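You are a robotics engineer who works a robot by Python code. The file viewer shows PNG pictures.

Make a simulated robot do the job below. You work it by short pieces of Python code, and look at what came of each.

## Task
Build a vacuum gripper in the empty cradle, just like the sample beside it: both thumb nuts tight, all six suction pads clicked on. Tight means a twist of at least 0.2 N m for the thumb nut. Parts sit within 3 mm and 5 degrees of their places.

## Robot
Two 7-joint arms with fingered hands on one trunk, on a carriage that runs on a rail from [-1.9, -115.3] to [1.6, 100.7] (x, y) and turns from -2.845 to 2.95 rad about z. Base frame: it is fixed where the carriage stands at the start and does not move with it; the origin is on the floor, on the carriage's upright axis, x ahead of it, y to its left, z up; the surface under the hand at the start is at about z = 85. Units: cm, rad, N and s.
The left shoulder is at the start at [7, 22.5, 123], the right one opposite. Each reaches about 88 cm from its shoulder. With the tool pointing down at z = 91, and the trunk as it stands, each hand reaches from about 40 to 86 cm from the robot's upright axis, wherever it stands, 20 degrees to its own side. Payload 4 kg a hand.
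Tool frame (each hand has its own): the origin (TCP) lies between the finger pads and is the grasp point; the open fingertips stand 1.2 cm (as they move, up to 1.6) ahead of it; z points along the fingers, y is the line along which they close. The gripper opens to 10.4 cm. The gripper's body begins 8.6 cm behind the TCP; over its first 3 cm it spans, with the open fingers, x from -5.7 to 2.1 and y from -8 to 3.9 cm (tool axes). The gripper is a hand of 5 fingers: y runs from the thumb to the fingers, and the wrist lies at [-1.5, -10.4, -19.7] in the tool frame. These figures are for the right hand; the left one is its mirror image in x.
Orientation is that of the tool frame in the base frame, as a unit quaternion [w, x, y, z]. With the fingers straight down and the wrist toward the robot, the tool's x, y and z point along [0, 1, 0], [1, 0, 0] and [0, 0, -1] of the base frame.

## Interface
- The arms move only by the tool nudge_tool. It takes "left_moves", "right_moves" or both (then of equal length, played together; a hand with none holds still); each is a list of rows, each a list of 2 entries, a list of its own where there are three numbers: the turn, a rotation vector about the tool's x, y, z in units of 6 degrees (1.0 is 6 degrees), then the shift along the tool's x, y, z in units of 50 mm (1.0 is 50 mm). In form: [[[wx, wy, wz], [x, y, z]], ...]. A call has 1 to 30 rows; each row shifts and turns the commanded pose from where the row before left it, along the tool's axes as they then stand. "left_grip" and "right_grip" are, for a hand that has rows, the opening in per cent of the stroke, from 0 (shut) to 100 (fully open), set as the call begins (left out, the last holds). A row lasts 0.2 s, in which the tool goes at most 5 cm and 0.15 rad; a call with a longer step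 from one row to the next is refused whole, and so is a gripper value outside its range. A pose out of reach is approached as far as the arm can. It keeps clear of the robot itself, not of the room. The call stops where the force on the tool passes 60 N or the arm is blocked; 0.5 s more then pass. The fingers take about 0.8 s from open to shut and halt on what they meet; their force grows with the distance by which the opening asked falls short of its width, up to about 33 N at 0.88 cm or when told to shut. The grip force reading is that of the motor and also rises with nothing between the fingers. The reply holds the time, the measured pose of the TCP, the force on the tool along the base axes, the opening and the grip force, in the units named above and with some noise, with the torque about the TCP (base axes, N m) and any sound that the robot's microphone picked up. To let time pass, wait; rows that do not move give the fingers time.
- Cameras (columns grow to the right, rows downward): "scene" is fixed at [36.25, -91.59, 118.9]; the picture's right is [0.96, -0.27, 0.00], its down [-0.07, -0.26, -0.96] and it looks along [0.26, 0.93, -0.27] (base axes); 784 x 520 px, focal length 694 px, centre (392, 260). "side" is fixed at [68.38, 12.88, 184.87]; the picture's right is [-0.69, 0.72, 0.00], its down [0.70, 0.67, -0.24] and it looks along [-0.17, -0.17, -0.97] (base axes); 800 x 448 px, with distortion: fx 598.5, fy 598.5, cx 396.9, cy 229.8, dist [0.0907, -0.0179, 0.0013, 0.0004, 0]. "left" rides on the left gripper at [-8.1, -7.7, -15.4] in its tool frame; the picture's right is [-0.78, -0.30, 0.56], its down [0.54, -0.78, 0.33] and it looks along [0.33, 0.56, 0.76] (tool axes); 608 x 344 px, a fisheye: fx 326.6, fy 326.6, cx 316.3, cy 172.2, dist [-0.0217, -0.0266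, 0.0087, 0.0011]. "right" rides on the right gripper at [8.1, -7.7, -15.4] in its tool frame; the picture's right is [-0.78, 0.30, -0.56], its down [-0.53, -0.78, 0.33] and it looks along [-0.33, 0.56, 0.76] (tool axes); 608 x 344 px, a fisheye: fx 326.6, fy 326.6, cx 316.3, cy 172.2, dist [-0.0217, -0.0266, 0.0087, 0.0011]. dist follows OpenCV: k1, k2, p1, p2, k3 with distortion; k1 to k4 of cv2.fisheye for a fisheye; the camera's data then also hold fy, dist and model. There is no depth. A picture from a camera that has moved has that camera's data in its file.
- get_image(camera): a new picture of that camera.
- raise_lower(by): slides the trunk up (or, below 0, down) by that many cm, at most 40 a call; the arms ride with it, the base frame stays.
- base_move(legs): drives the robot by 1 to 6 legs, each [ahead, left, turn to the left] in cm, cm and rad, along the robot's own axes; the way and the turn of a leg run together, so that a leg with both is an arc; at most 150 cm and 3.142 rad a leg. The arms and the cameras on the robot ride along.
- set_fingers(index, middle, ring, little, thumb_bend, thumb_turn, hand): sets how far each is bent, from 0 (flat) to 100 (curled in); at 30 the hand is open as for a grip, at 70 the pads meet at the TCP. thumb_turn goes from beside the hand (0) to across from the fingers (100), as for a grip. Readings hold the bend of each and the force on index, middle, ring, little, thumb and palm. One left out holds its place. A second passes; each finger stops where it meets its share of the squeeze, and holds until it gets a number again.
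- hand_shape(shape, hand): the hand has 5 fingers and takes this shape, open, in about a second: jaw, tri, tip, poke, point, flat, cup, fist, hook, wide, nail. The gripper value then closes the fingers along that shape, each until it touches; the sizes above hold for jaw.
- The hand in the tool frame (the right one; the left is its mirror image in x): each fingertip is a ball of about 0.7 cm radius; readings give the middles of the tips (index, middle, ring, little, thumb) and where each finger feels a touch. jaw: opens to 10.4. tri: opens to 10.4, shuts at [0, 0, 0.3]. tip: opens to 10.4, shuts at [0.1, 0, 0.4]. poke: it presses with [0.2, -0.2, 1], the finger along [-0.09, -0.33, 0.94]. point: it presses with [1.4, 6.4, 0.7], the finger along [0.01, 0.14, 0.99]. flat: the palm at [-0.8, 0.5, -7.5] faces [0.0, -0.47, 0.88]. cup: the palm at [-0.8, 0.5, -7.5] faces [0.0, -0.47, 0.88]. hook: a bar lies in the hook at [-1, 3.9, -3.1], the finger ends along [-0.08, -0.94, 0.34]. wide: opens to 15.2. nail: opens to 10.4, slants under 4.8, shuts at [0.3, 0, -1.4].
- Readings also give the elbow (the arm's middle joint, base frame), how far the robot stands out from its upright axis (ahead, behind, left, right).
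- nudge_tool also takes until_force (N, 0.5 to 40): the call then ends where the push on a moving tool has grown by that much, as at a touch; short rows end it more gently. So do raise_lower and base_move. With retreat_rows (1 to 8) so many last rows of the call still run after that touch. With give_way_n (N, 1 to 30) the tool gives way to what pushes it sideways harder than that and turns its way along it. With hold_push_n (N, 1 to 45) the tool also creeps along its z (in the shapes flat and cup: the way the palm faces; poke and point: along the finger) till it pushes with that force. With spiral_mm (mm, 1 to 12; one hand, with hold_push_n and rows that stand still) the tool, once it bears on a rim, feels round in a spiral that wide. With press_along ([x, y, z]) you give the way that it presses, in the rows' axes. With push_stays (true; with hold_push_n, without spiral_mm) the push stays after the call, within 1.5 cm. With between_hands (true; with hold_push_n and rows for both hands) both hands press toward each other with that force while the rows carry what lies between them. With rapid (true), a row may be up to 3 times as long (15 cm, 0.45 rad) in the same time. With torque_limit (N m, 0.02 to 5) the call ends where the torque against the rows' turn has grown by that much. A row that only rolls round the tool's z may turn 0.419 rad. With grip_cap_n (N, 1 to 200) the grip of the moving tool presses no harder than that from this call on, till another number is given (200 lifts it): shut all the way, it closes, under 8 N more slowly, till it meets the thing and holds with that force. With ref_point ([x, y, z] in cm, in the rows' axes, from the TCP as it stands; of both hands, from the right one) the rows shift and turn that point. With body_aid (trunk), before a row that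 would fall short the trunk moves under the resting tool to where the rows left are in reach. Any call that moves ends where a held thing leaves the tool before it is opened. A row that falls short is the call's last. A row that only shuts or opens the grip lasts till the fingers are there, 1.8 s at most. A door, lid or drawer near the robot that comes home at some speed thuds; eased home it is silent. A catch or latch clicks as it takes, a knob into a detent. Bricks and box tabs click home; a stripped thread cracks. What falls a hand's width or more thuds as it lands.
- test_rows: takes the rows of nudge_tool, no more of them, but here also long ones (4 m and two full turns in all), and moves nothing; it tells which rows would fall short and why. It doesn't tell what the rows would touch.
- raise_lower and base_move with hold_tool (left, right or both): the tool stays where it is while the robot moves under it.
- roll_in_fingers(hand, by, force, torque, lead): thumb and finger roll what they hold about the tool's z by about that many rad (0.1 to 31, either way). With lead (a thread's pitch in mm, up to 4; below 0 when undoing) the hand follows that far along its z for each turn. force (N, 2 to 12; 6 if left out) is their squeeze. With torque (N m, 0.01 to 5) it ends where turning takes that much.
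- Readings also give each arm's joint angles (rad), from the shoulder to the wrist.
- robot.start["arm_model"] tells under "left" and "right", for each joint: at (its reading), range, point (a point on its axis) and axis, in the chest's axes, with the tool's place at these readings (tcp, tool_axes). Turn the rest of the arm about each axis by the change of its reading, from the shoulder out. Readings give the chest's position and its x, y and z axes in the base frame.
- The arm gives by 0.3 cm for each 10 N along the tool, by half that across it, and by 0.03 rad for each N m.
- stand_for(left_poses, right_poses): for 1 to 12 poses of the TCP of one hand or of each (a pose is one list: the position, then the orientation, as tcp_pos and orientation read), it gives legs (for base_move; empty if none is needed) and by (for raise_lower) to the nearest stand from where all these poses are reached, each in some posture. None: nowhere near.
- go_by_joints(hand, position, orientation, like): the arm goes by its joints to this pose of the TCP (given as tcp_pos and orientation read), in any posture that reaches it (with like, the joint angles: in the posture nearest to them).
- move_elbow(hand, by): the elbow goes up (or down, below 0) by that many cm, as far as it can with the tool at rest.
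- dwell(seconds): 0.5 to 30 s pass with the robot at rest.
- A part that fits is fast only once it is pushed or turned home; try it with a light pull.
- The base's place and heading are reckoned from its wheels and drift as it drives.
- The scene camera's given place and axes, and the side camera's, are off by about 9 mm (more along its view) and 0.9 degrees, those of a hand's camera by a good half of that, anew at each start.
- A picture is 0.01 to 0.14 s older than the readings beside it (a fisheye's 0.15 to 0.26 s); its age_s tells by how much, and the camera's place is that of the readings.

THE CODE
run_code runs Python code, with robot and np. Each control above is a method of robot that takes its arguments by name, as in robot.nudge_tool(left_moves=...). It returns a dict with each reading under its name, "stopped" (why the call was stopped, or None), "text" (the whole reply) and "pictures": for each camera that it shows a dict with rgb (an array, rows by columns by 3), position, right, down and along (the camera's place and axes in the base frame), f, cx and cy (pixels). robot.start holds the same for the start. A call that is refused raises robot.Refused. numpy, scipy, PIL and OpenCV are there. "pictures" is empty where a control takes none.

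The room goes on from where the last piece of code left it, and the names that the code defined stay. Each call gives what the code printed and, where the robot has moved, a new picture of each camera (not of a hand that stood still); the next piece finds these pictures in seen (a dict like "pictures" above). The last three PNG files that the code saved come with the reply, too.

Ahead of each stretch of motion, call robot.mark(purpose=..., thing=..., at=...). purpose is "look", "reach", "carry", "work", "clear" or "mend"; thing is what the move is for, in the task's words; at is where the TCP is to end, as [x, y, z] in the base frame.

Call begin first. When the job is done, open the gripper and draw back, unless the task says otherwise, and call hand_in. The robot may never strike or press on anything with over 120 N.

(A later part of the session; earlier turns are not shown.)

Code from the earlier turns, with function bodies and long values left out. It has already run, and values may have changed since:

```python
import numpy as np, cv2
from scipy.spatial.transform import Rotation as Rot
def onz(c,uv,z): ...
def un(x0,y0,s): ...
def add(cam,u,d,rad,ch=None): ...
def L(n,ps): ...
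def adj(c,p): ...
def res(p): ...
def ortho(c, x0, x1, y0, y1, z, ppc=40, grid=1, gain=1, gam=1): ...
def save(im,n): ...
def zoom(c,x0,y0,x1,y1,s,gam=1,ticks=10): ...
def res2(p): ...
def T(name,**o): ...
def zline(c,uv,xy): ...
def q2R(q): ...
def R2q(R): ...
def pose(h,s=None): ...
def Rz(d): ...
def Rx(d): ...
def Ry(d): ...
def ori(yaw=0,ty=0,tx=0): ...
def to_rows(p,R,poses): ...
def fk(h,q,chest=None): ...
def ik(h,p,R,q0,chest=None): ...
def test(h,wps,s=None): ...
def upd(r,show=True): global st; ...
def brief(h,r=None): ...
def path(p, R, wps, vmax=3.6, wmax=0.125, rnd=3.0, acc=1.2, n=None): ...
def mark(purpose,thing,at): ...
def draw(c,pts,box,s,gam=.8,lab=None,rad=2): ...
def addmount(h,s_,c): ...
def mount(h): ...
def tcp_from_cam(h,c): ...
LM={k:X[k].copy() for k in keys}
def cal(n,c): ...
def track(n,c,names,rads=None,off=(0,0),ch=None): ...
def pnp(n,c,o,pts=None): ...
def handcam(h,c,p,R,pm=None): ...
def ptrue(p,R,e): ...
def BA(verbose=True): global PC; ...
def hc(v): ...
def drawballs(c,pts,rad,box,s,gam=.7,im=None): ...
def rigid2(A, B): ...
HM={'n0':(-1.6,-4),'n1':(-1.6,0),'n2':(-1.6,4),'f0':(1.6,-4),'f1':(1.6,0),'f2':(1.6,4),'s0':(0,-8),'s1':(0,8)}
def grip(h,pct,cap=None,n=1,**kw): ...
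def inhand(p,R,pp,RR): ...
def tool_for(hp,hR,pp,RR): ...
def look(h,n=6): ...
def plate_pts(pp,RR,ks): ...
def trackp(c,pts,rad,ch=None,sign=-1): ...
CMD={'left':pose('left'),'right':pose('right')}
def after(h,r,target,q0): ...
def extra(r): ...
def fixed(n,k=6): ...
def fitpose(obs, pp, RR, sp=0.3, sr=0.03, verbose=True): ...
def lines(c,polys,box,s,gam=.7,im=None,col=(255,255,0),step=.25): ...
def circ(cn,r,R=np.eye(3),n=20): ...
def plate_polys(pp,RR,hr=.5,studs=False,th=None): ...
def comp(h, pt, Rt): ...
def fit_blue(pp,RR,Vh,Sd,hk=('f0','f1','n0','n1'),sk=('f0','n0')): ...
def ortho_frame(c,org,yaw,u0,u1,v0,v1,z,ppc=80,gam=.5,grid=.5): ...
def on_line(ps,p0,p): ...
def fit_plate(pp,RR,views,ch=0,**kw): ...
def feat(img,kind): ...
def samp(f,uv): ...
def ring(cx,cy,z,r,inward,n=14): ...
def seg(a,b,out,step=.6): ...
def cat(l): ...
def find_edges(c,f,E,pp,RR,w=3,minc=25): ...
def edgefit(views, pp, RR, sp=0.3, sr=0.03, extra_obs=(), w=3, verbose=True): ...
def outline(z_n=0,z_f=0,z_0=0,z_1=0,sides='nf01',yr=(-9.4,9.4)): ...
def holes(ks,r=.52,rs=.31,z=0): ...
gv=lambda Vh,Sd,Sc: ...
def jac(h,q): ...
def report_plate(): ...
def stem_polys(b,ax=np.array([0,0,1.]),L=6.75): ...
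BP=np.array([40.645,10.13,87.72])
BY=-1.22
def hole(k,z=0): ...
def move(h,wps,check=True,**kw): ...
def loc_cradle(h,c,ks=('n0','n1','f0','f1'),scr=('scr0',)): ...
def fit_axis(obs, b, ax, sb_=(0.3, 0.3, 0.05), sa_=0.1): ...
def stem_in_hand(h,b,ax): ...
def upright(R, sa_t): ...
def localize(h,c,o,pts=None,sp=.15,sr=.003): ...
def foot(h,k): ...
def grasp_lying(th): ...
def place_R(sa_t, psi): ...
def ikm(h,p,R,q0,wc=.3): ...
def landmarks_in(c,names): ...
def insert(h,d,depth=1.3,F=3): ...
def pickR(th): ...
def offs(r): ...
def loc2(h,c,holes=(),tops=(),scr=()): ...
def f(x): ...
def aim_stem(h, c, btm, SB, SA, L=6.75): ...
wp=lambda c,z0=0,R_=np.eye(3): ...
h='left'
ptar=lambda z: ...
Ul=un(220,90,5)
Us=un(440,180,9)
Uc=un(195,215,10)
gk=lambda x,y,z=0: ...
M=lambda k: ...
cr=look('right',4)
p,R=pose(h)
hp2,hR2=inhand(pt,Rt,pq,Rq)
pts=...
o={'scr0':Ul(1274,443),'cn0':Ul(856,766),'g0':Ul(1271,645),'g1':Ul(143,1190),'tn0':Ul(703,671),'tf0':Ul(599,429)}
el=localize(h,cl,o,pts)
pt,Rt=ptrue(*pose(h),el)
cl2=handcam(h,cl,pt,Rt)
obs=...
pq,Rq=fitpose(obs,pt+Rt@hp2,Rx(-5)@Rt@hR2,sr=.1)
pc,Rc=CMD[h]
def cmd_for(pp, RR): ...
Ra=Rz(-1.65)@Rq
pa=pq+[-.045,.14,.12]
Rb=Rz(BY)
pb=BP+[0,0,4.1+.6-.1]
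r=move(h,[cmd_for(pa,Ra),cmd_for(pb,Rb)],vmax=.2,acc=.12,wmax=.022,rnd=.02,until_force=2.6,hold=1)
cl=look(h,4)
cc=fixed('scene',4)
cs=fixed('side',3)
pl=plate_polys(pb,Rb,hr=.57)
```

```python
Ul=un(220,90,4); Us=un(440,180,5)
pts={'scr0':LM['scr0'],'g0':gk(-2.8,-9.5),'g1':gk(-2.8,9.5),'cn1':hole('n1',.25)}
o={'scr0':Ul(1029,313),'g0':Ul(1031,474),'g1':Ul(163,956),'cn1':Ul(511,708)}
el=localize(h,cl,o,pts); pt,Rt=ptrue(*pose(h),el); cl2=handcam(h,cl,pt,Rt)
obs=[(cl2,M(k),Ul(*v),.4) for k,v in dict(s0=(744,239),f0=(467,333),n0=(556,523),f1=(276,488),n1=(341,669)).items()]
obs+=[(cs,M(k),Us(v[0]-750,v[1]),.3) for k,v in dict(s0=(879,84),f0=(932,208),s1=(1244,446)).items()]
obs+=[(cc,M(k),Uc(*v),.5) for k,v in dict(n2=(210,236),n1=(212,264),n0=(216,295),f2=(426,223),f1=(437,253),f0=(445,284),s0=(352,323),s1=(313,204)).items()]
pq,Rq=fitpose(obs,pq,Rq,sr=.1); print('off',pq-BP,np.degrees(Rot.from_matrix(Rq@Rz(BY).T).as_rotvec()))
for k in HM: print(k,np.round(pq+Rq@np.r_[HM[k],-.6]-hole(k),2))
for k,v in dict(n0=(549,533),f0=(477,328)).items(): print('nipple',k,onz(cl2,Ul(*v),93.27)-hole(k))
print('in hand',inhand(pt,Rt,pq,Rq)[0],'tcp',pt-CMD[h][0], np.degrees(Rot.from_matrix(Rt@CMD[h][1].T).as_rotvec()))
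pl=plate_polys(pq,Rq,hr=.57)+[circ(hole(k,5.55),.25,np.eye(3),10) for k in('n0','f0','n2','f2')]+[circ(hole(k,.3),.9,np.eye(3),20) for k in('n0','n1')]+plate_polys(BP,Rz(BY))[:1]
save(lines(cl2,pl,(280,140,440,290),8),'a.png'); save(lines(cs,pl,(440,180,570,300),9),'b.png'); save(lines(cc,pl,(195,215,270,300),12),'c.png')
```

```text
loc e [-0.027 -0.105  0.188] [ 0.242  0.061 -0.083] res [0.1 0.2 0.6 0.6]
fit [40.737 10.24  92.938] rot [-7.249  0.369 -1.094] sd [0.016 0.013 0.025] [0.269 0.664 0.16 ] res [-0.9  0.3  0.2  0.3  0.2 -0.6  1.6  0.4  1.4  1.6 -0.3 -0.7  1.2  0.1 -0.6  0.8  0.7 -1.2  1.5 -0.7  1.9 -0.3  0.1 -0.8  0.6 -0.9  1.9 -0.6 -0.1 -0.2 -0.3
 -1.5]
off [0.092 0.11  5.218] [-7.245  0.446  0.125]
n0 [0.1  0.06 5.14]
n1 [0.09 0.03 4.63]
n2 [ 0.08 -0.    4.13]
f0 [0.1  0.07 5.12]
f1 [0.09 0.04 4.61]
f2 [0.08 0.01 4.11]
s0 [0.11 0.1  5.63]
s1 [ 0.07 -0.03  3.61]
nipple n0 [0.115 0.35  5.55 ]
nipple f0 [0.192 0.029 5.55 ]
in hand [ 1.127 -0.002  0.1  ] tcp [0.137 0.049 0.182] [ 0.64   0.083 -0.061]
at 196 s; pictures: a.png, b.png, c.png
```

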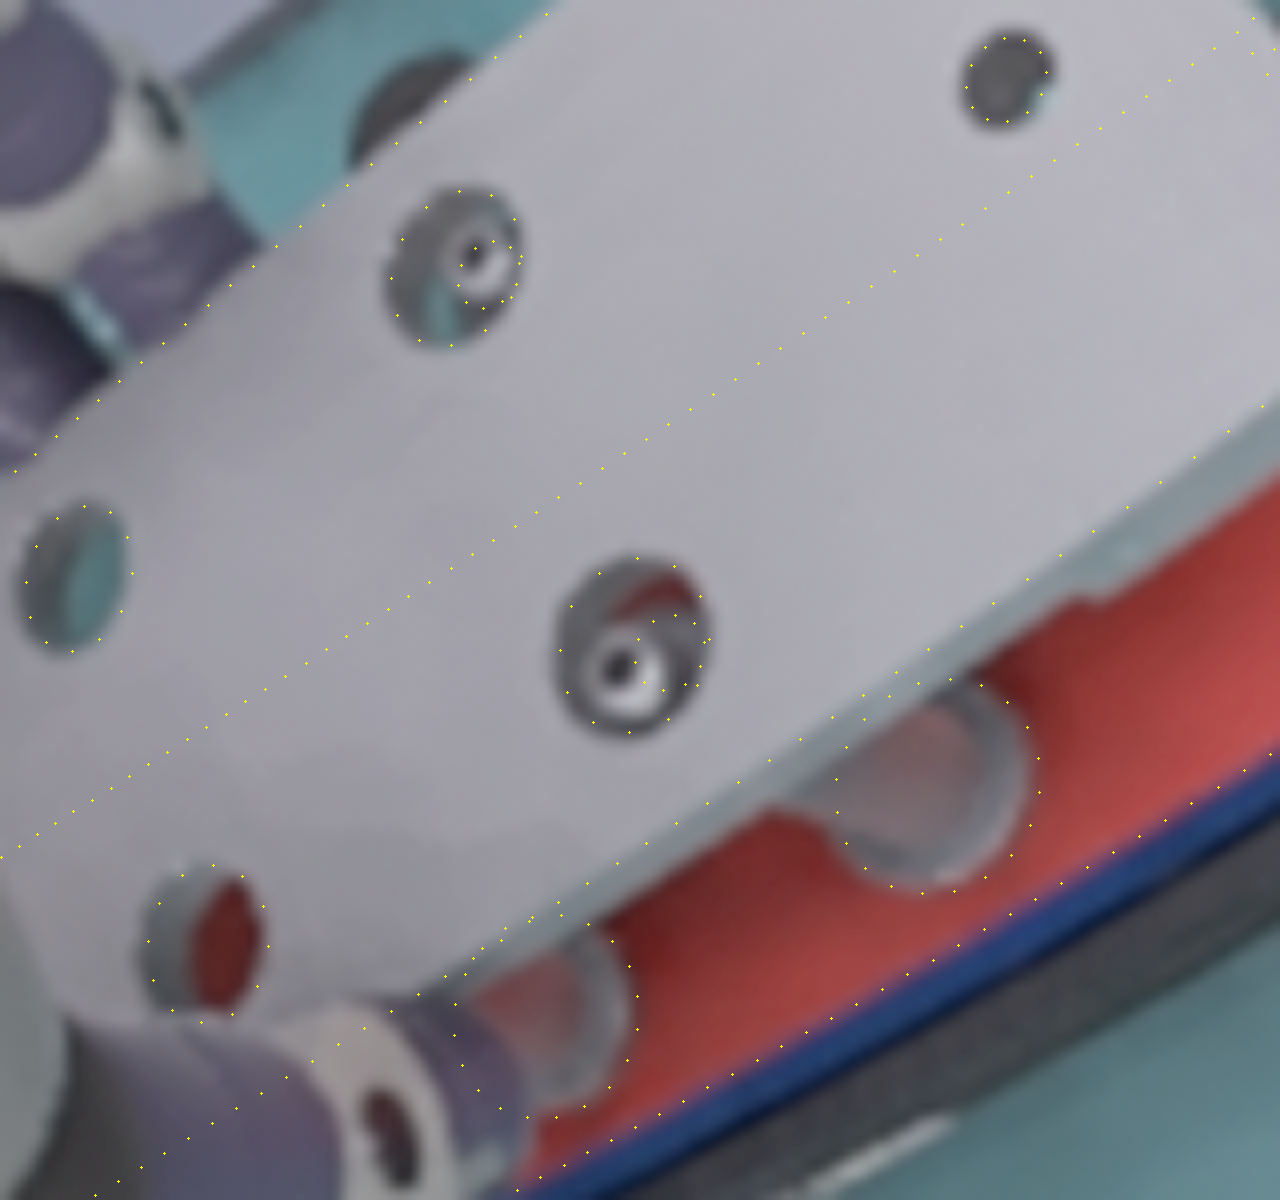

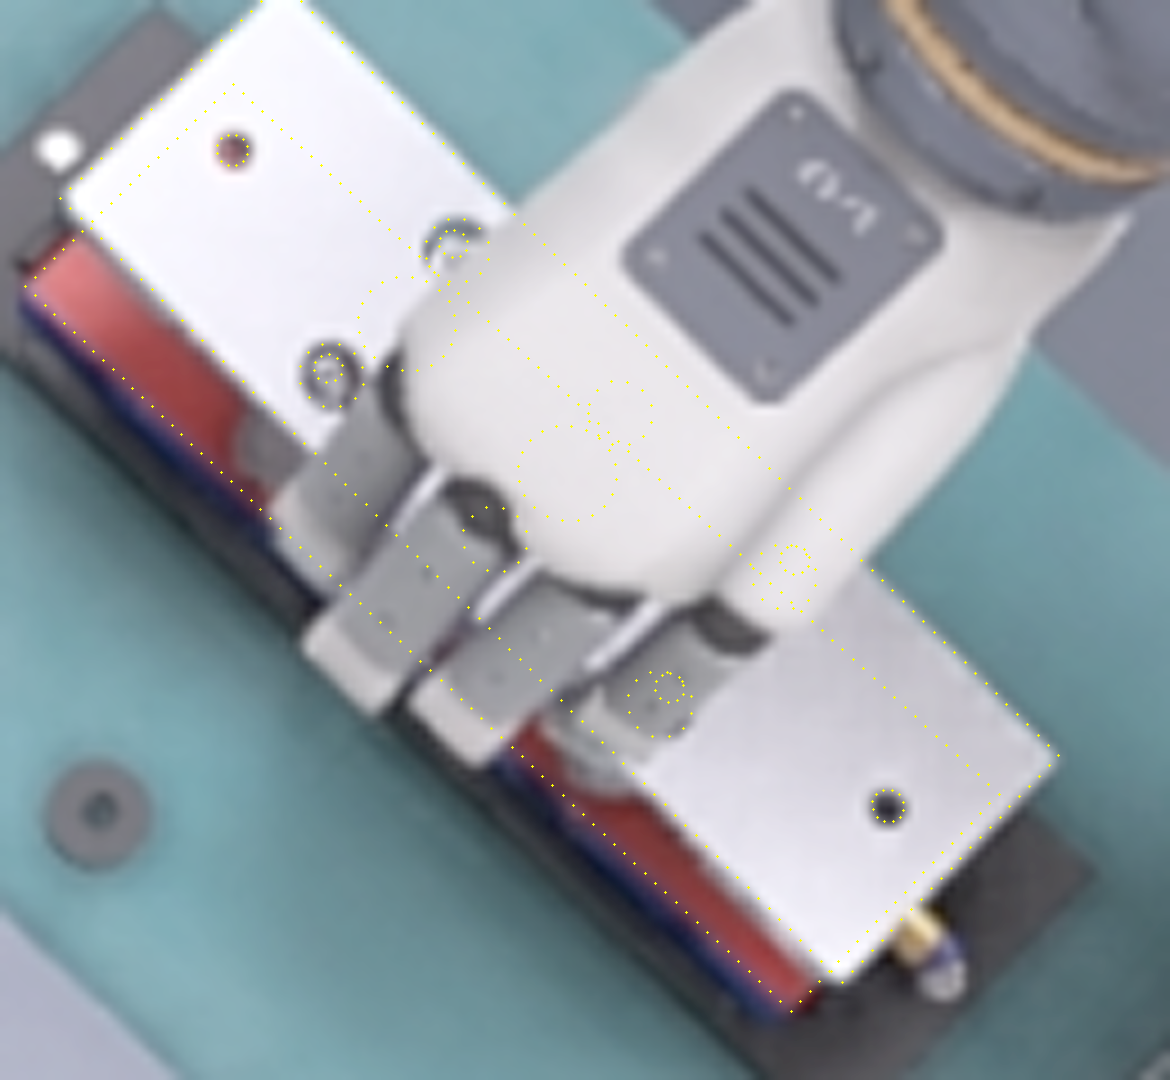

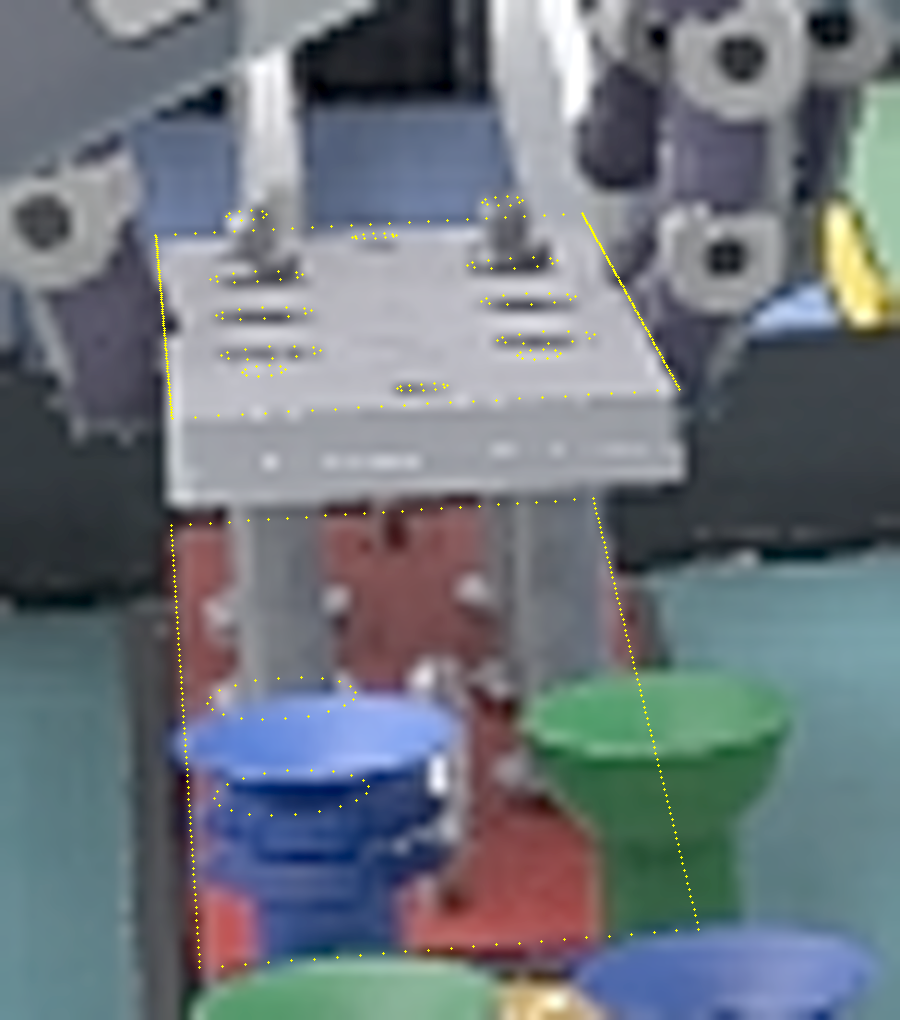

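```python
pc,Rc=CMD[h]
mark('mend','grey clamp plate',pc+[0,0,.45])
r=move(h,[(pc+[-.04,-.04,.45],Rc)],vmax=.25,acc=.2,hold=2); print(r.get('left_touch'))
cl=look(h,4); cc=fixed('scene',3); cs=fixed('side',3)
pl=plate_polys(pq+[-.04,-.04,.45],Rq,hr=.57)+[circ(hole(k,5.55),.25,np.eye(3),10) for k in('n0','f0','n2','f2')]
save(zoom(cl,220,90,500,340,5,.7),'a.png'); save(lines(cs,pl,(440,180,570,300),9),'b.png'); save(lines(cc,pl,(195,215,270,300),10),'c.png')
```

```text
left t 196.6 stop: None pos [40.65  8.92 93.2 ] rot(vs down,deg) [ 0.243  0.243 -3.403] F [-0.3, -0.3, -1.3] T [0.0, -0.03, 0.01] w 4.51 gf 22.0
   tips [[-0.6, 3.15, 0.4], [1.17, 3.3, 0.46], [2.68, 3.16, 0.0], [4.27, 2.83, -1.36], [0.17, -3.24, 0.35]] ff [12.2, 7.0, 3.3, 0.0, 22.4, 0.0] q [1.22, 0.677, -1.868, 2.286, 0.372, -1.47, 1.74] chest z 130.07
   err [ 0.155 -0.106 -0.116] [ 1.38   0.317 -0.059]
   > left_mean force: [-0.11, 0.34, -1.92]
   > right_mean force: [-0.14, 0.44, 0.12]
[[-0.72, 2.79, 0.37], [1.09, 2.8, 0.41], [2.73, 2.86, 0.16], None, [0.08, -2.81, 0.31]]
at 197 s; pictures: scene, left, side, a.png, b.png, c.png
```

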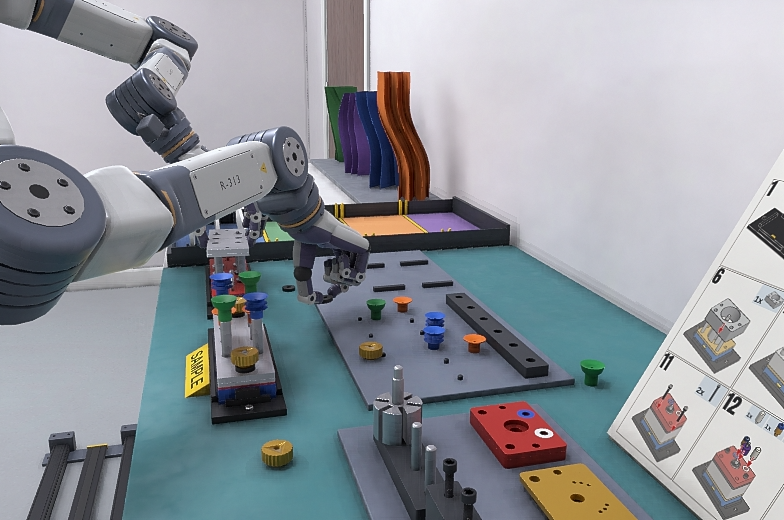

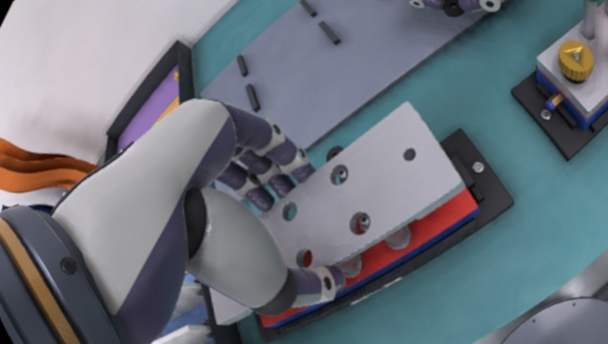

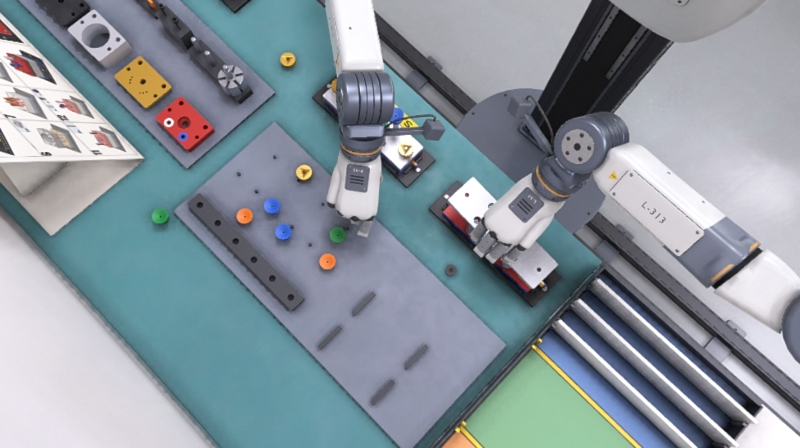

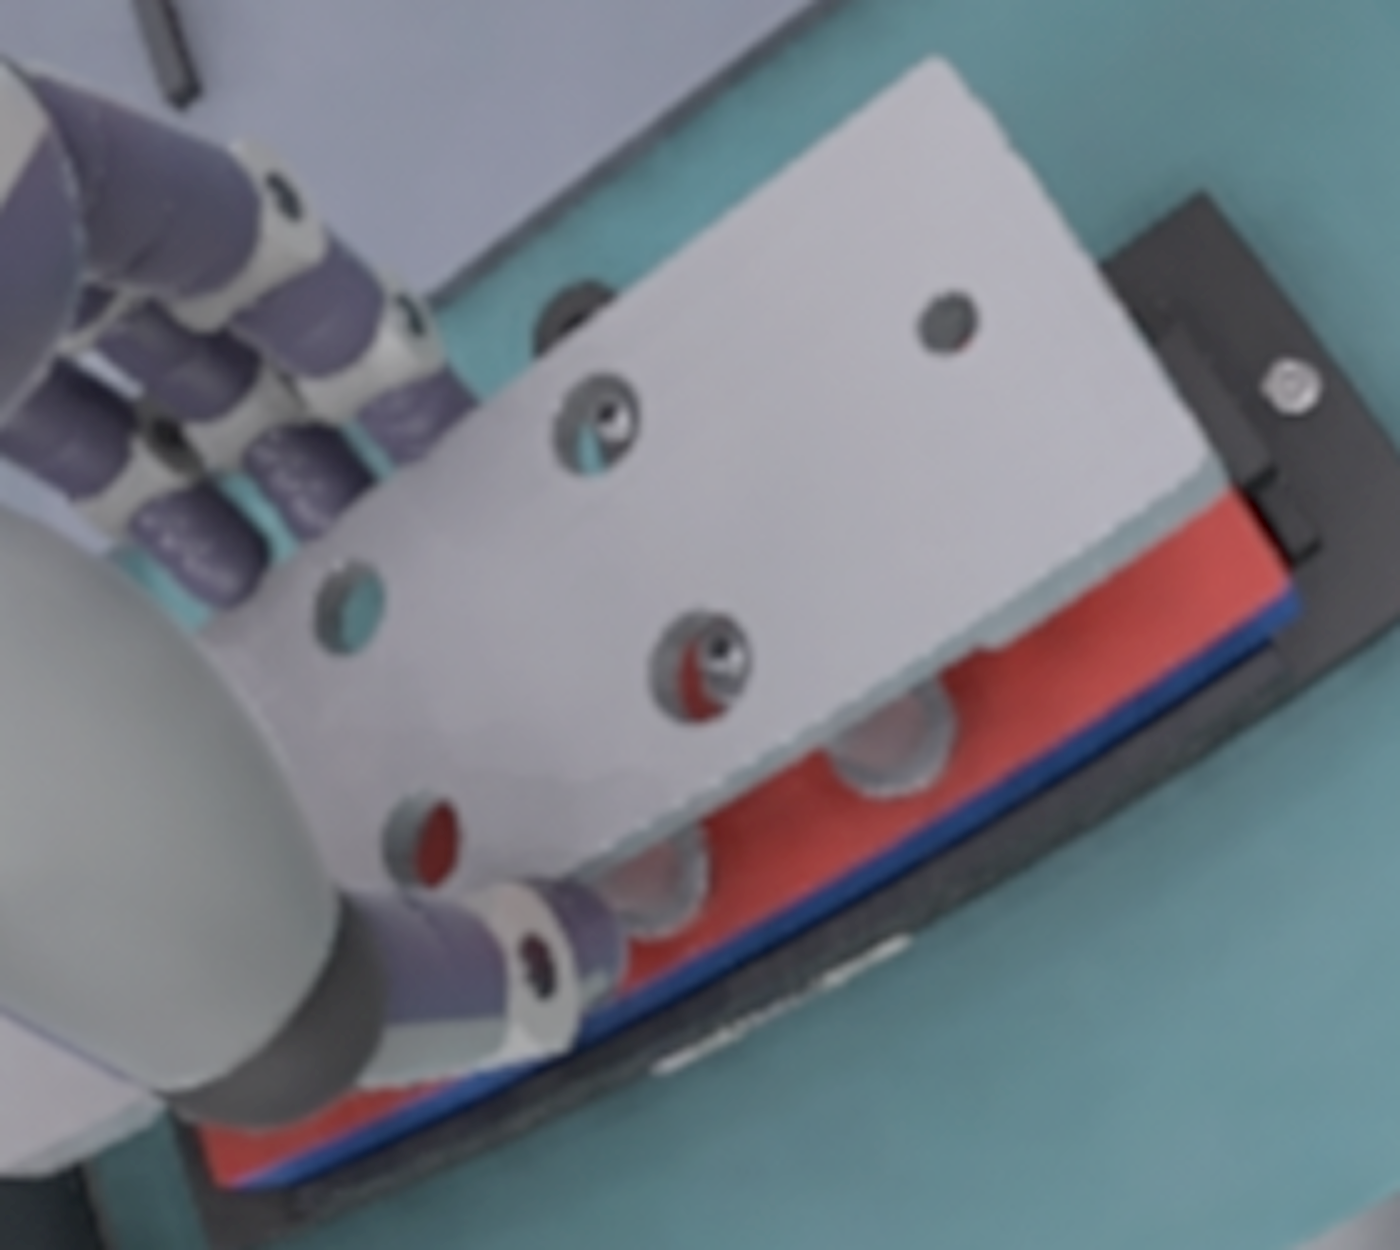

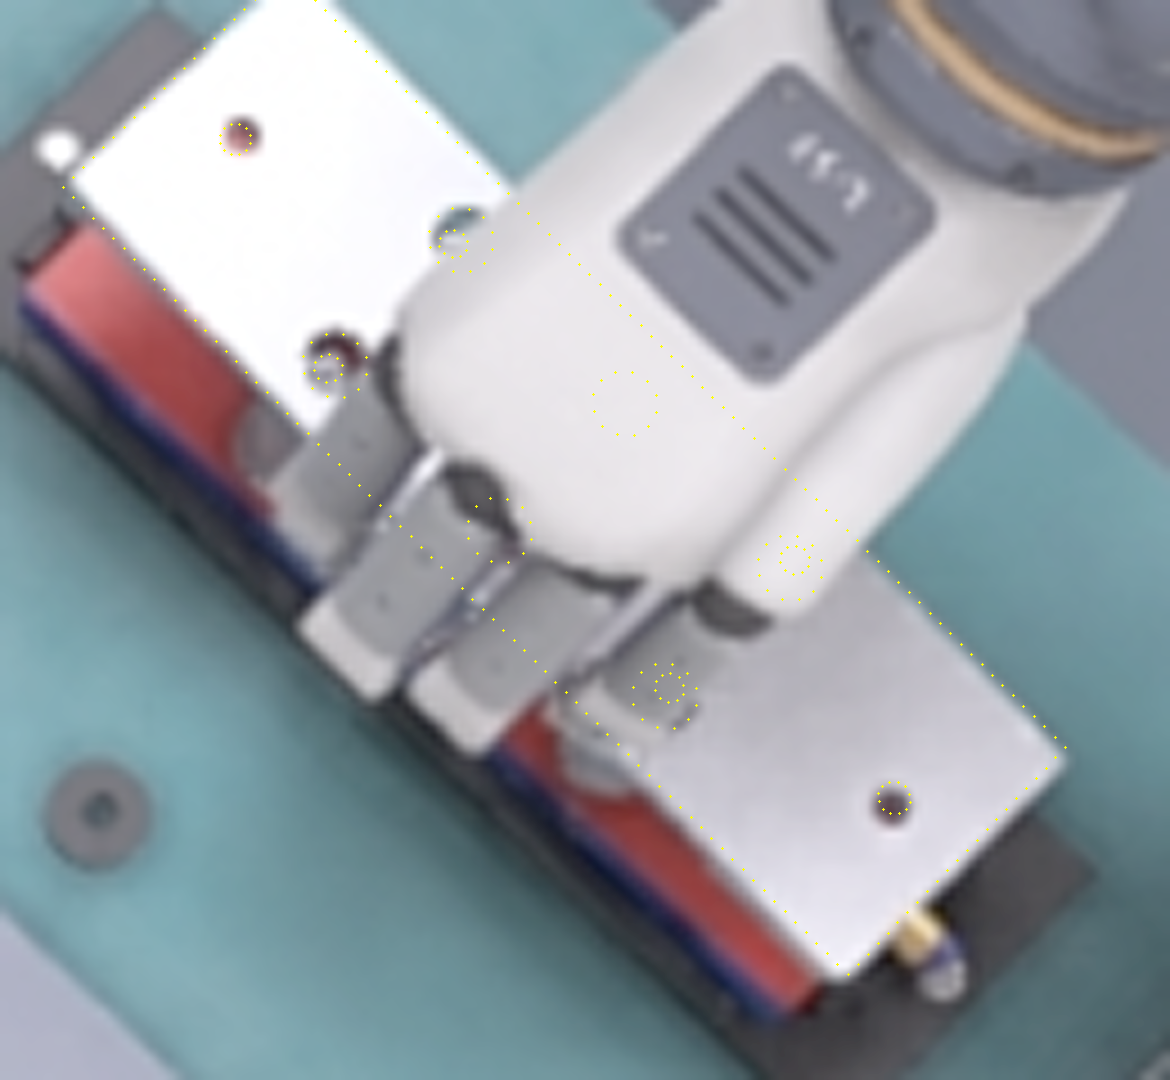

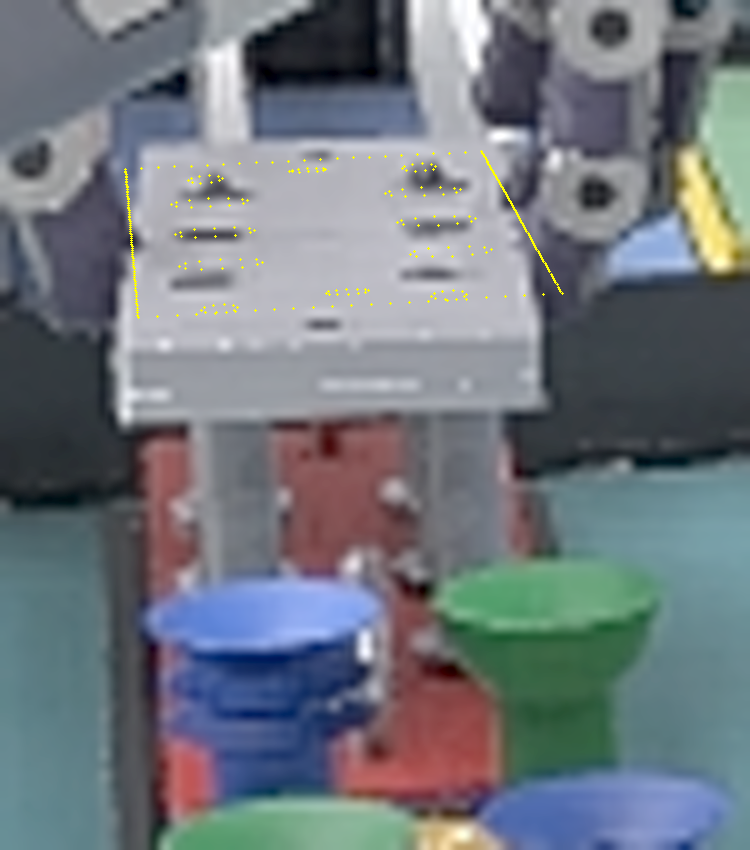

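```python
Ul=un(220,90,5); Us=un(440,180,9)
pts={'scr0':LM['scr0'],'cn0':hole('n0',.25),'cn1':hole('n1',.25),'g0':gk(-2.8,-9.5),'g1':gk(-2.8,9.5),'tn0':hole('n0',5.55),'tf0':hole('f0',5.55)}
o={'scr0':Ul(1291,386),'cn0':Ul(889,733),'cn1':Ul(651,875),'g0':Ul(1294,585),'g1':Ul(222,1189),'tn0':Ul(719,650),'tf0':Ul(607,412)}
el=localize(h,cl,o,pts,sr=.006); pt,Rt=ptrue(*pose(h),el); cl2=handcam(h,cl,pt,Rt)
obs=[(cl2,M(k),Ul(*v),.3) for k,v in dict(s0=(948,322),f0=(597,424),n0=(701,666),f1=(349,607),n1=(422,840)).items()]
obs+=[(cs,M(k),Us(*v),.25) for k,v in dict(s0=(242,135),f0=(336,358),s1=(891,806)).items()]
obs+=[(cc,M(k),Uc(*v),.5) for k,v in dict(n2=(217,193),n1=(211,235),n0=(204,281),f2=(431,185),f1=(431,227),f0=(431,273),s0=(323,324),s1=(318,156)).items()]
pq,Rq=fitpose(obs,pq+[0,0,.45],Rq,sr=.1); print('off',pq-BP,np.degrees(Rot.from_matrix(Rq@Rz(BY).T).as_rotvec()))
for k in HM: print(k,np.round(pq+Rq@np.r_[HM[k],-.6]-hole(k),2))
for k,v in dict(n0=(719,650),f0=(607,412)).items(): print('nipple',k,onz(cl2,Ul(*v),93.27)-hole(k))
print('in hand',inhand(pt,Rt,pq,Rq)[0],'tcp',pt-CMD[h][0], np.degrees(Rot.from_matrix(Rt@CMD[h][1].T).as_rotvec()))
pl=plate_polys(pq,Rq,hr=.57)+[circ(hole(k,5.55),.25,np.eye(3),10) for k in('n0','f0','n2','f2')]+[circ(hole(k,.3),.9,np.eye(3),20) for k in('n0','n1')]+plate_polys(BP,Rz(BY))[:1]
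save(lines(cl2,pl,(280,140,440,290),8),'a.png'); save(lines(cs,pl,(440,180,570,300),9),'b.png'); save(lines(cc,pl,(195,215,270,300),12),'c.png')
```

```text
loc e [-0.107  0.205  0.038] [ 0.192 -0.669  0.054] res [0.4 0.7 0.6 0.6 1.  0.  1. ]
fit [40.603 10.226 93.244] rot [-4.668  0.391 -3.065] sd [0.013 0.01  0.02 ] [0.218 0.488 0.128] res [ 0.8  0.2 -0.4 -0.8 -1.1 -0.5  0.1 -0.6 -0.2 -0.2  1.6 -0.9  1.5  0.5  0.7 -0.5 -1.   1.1 -0.5  1.1  0.2  0.9 -1.2  0.8 -0.2  0.7  0.8  0.4 -0.3  0.9  0.
 -0.2]
off [-0.042  0.096  5.524] [-4.663  0.44  -1.845]
n0 [-0.17  0.12  5.26]
n1 [-0.05  0.1   4.93]
n2 [0.08 0.08 4.61]
f0 [-0.18  0.01  5.24]
f1 [-0.05 -0.01  4.92]
f2 [ 0.08 -0.02  4.59]
s0 [-0.3   0.08  5.58]
s1 [0.21 0.01 4.27]
nipple n0 [-0.004 -0.001  5.55 ]
nipple f0 [ 0.062 -0.018  5.55 ]
in hand [ 1.102 -0.004  0.003] tcp [ 0.048  0.099 -0.078] [ 1.572 -0.351  0.004]
at 197 s; pictures: a.png, b.png, c.png
```

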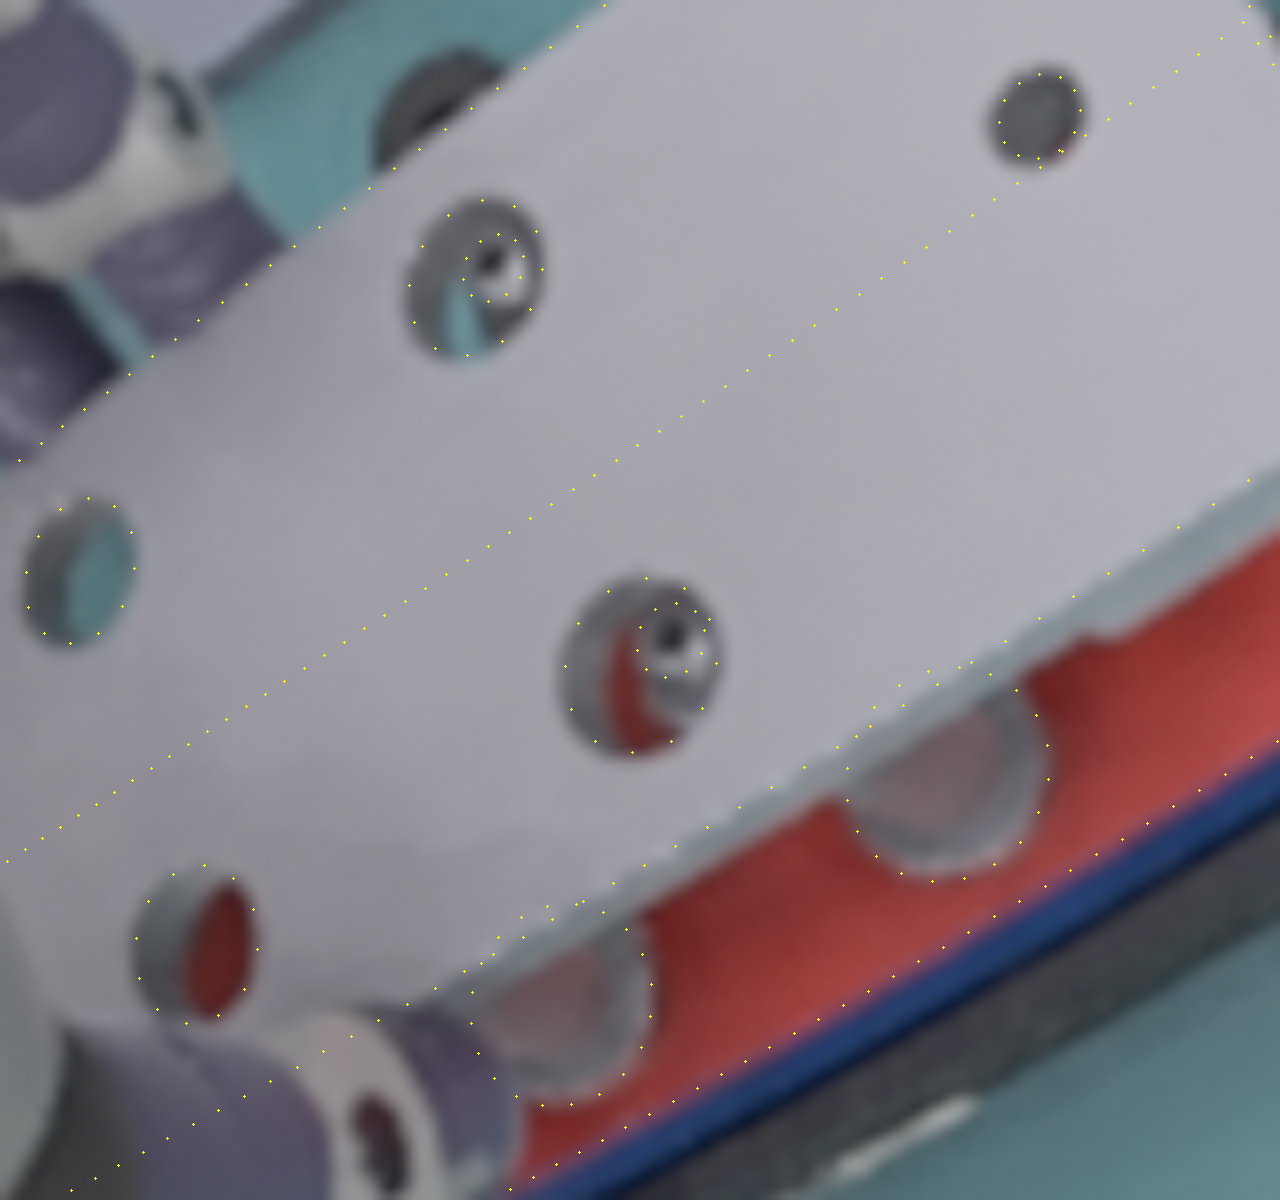

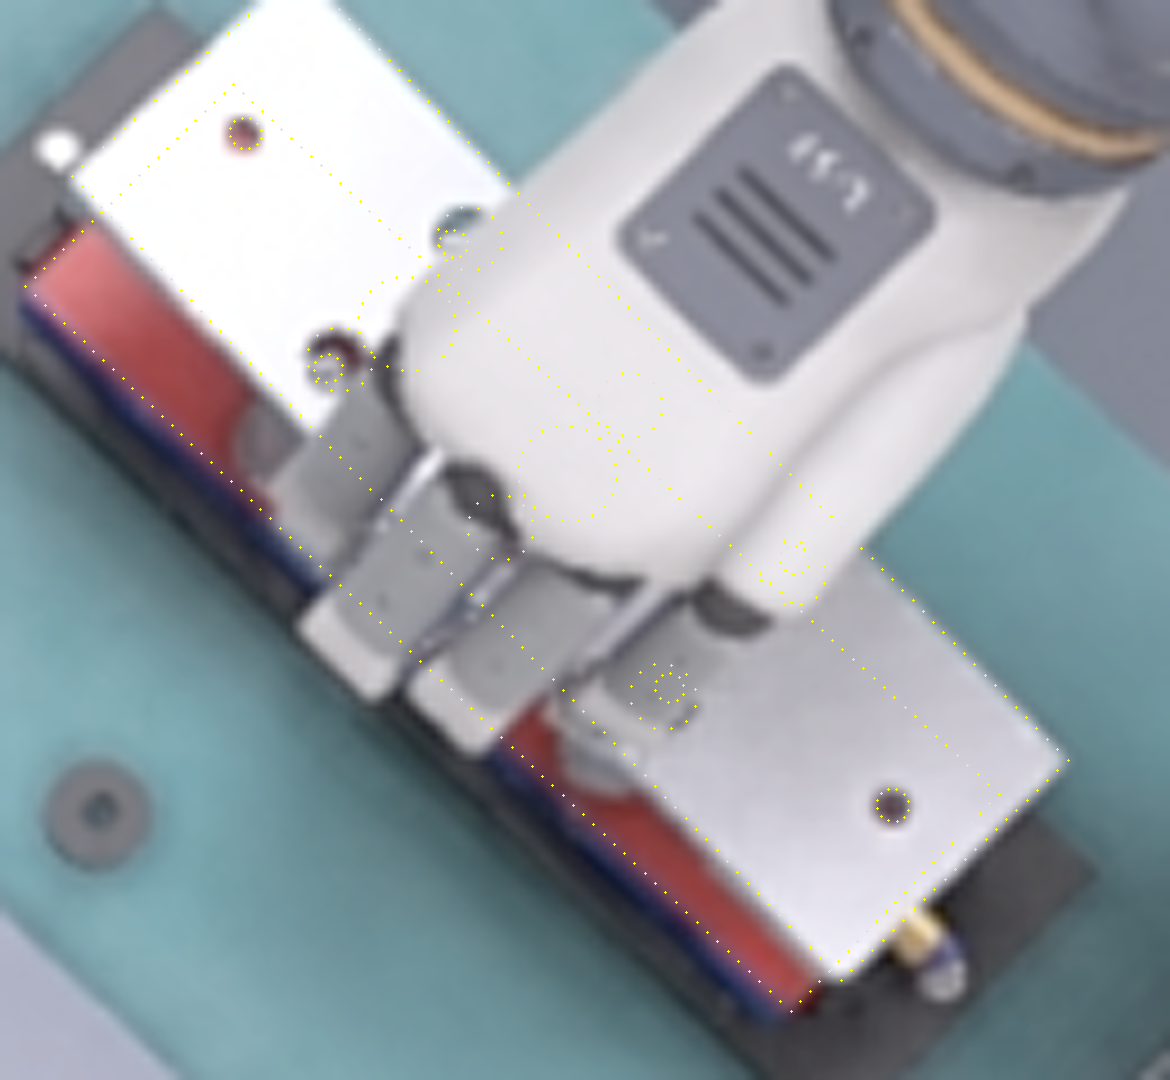

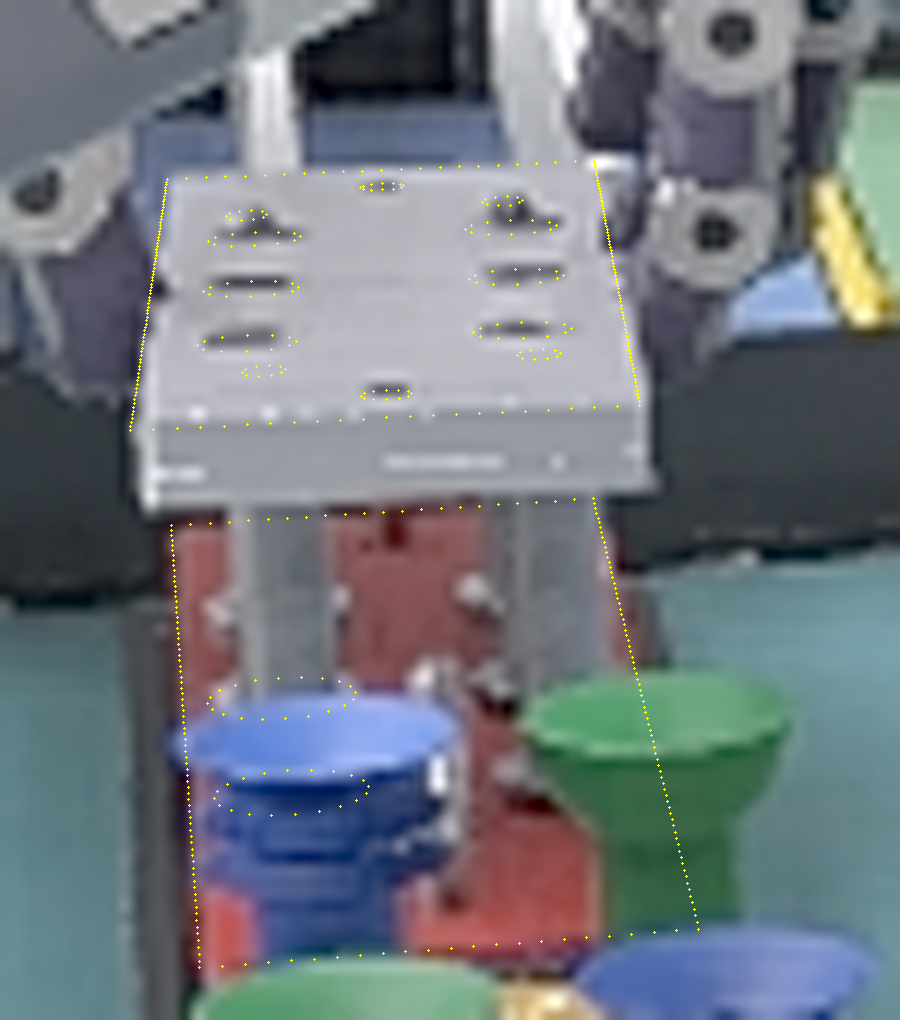

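```python
pc,Rc=CMD[h]
mark('carry','grey clamp plate',pc-[0,0,4.3])
Ra=Rx(-3.6)@Rz(BY+.1); ua=BP+[.02,-.005,0]; pa=ua+[0,0,4.9]+Ra@[0,0,.6]
for k in('n0','f0','n2','f2'): print(k,np.round(pa+Ra@np.r_[HM[k],-.6]-hole(k),2))
r=move(h,[cmd_for(pa,Ra)],vmax=.2,acc=.15,wmax=.02,hold=2); print(r.get('left_touch'))
cl=look(h,5); cc=fixed('scene',3); cs=fixed('side',4)
pl=plate_polys(pa,Ra,hr=.57)+[circ(hole(k,5.55),.25,np.eye(3),10) for k in('n0','f0','n2','f2')]
save(zoom(cl,220,90,500,340,5,.7),'a.png'); save(lines(cs,pl,(440,180,570,300),9),'b.png'); save(lines(cc,pl,(195,215,270,300),10),'c.png')
```

```text
n0 [ 0.03 -0.    5.15]
f0 [0.03 0.01 5.15]
n2 [ 0.01 -0.02  4.65]
f2 [ 0.01 -0.01  4.65]
left t 198.1 stop: None pos [40.76  8.9  93.04] rot(vs down,deg) [ 1.216 -0.405 -1.703] F [-0.3, 0.5, -1.7] T [-0.04, -0.02, -0.04] w 4.52 gf 21.4
   tips [[-0.6, 3.15, 0.4], [1.17, 3.3, 0.46], [2.68, 3.16, 0.0], [4.27, 2.83, -1.36], [0.11, -3.36, 0.22]] ff [11.4, 6.7, 2.8, 0.1, 20.7, 0.0] q [1.21, 0.653, -1.864, 2.276, 0.363, -1.517, 1.763] chest z 130.07
   err [ 0.165 -0.062 -0.23 ] [ 1.269  0.057 -0.304]
   > left_mean force: [-0.11, 0.15, -1.74]
   > right_mean force: [0.22, 0.08, -0.24]
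[[-0.64, 2.8, 0.41], [1.1, 2.73, 0.39], [2.67, 2.8, 0.18], None, [0.04, -2.8, 0.37]]
at 198 s; pictures: scene, side, a.png, b.png, c.png
```

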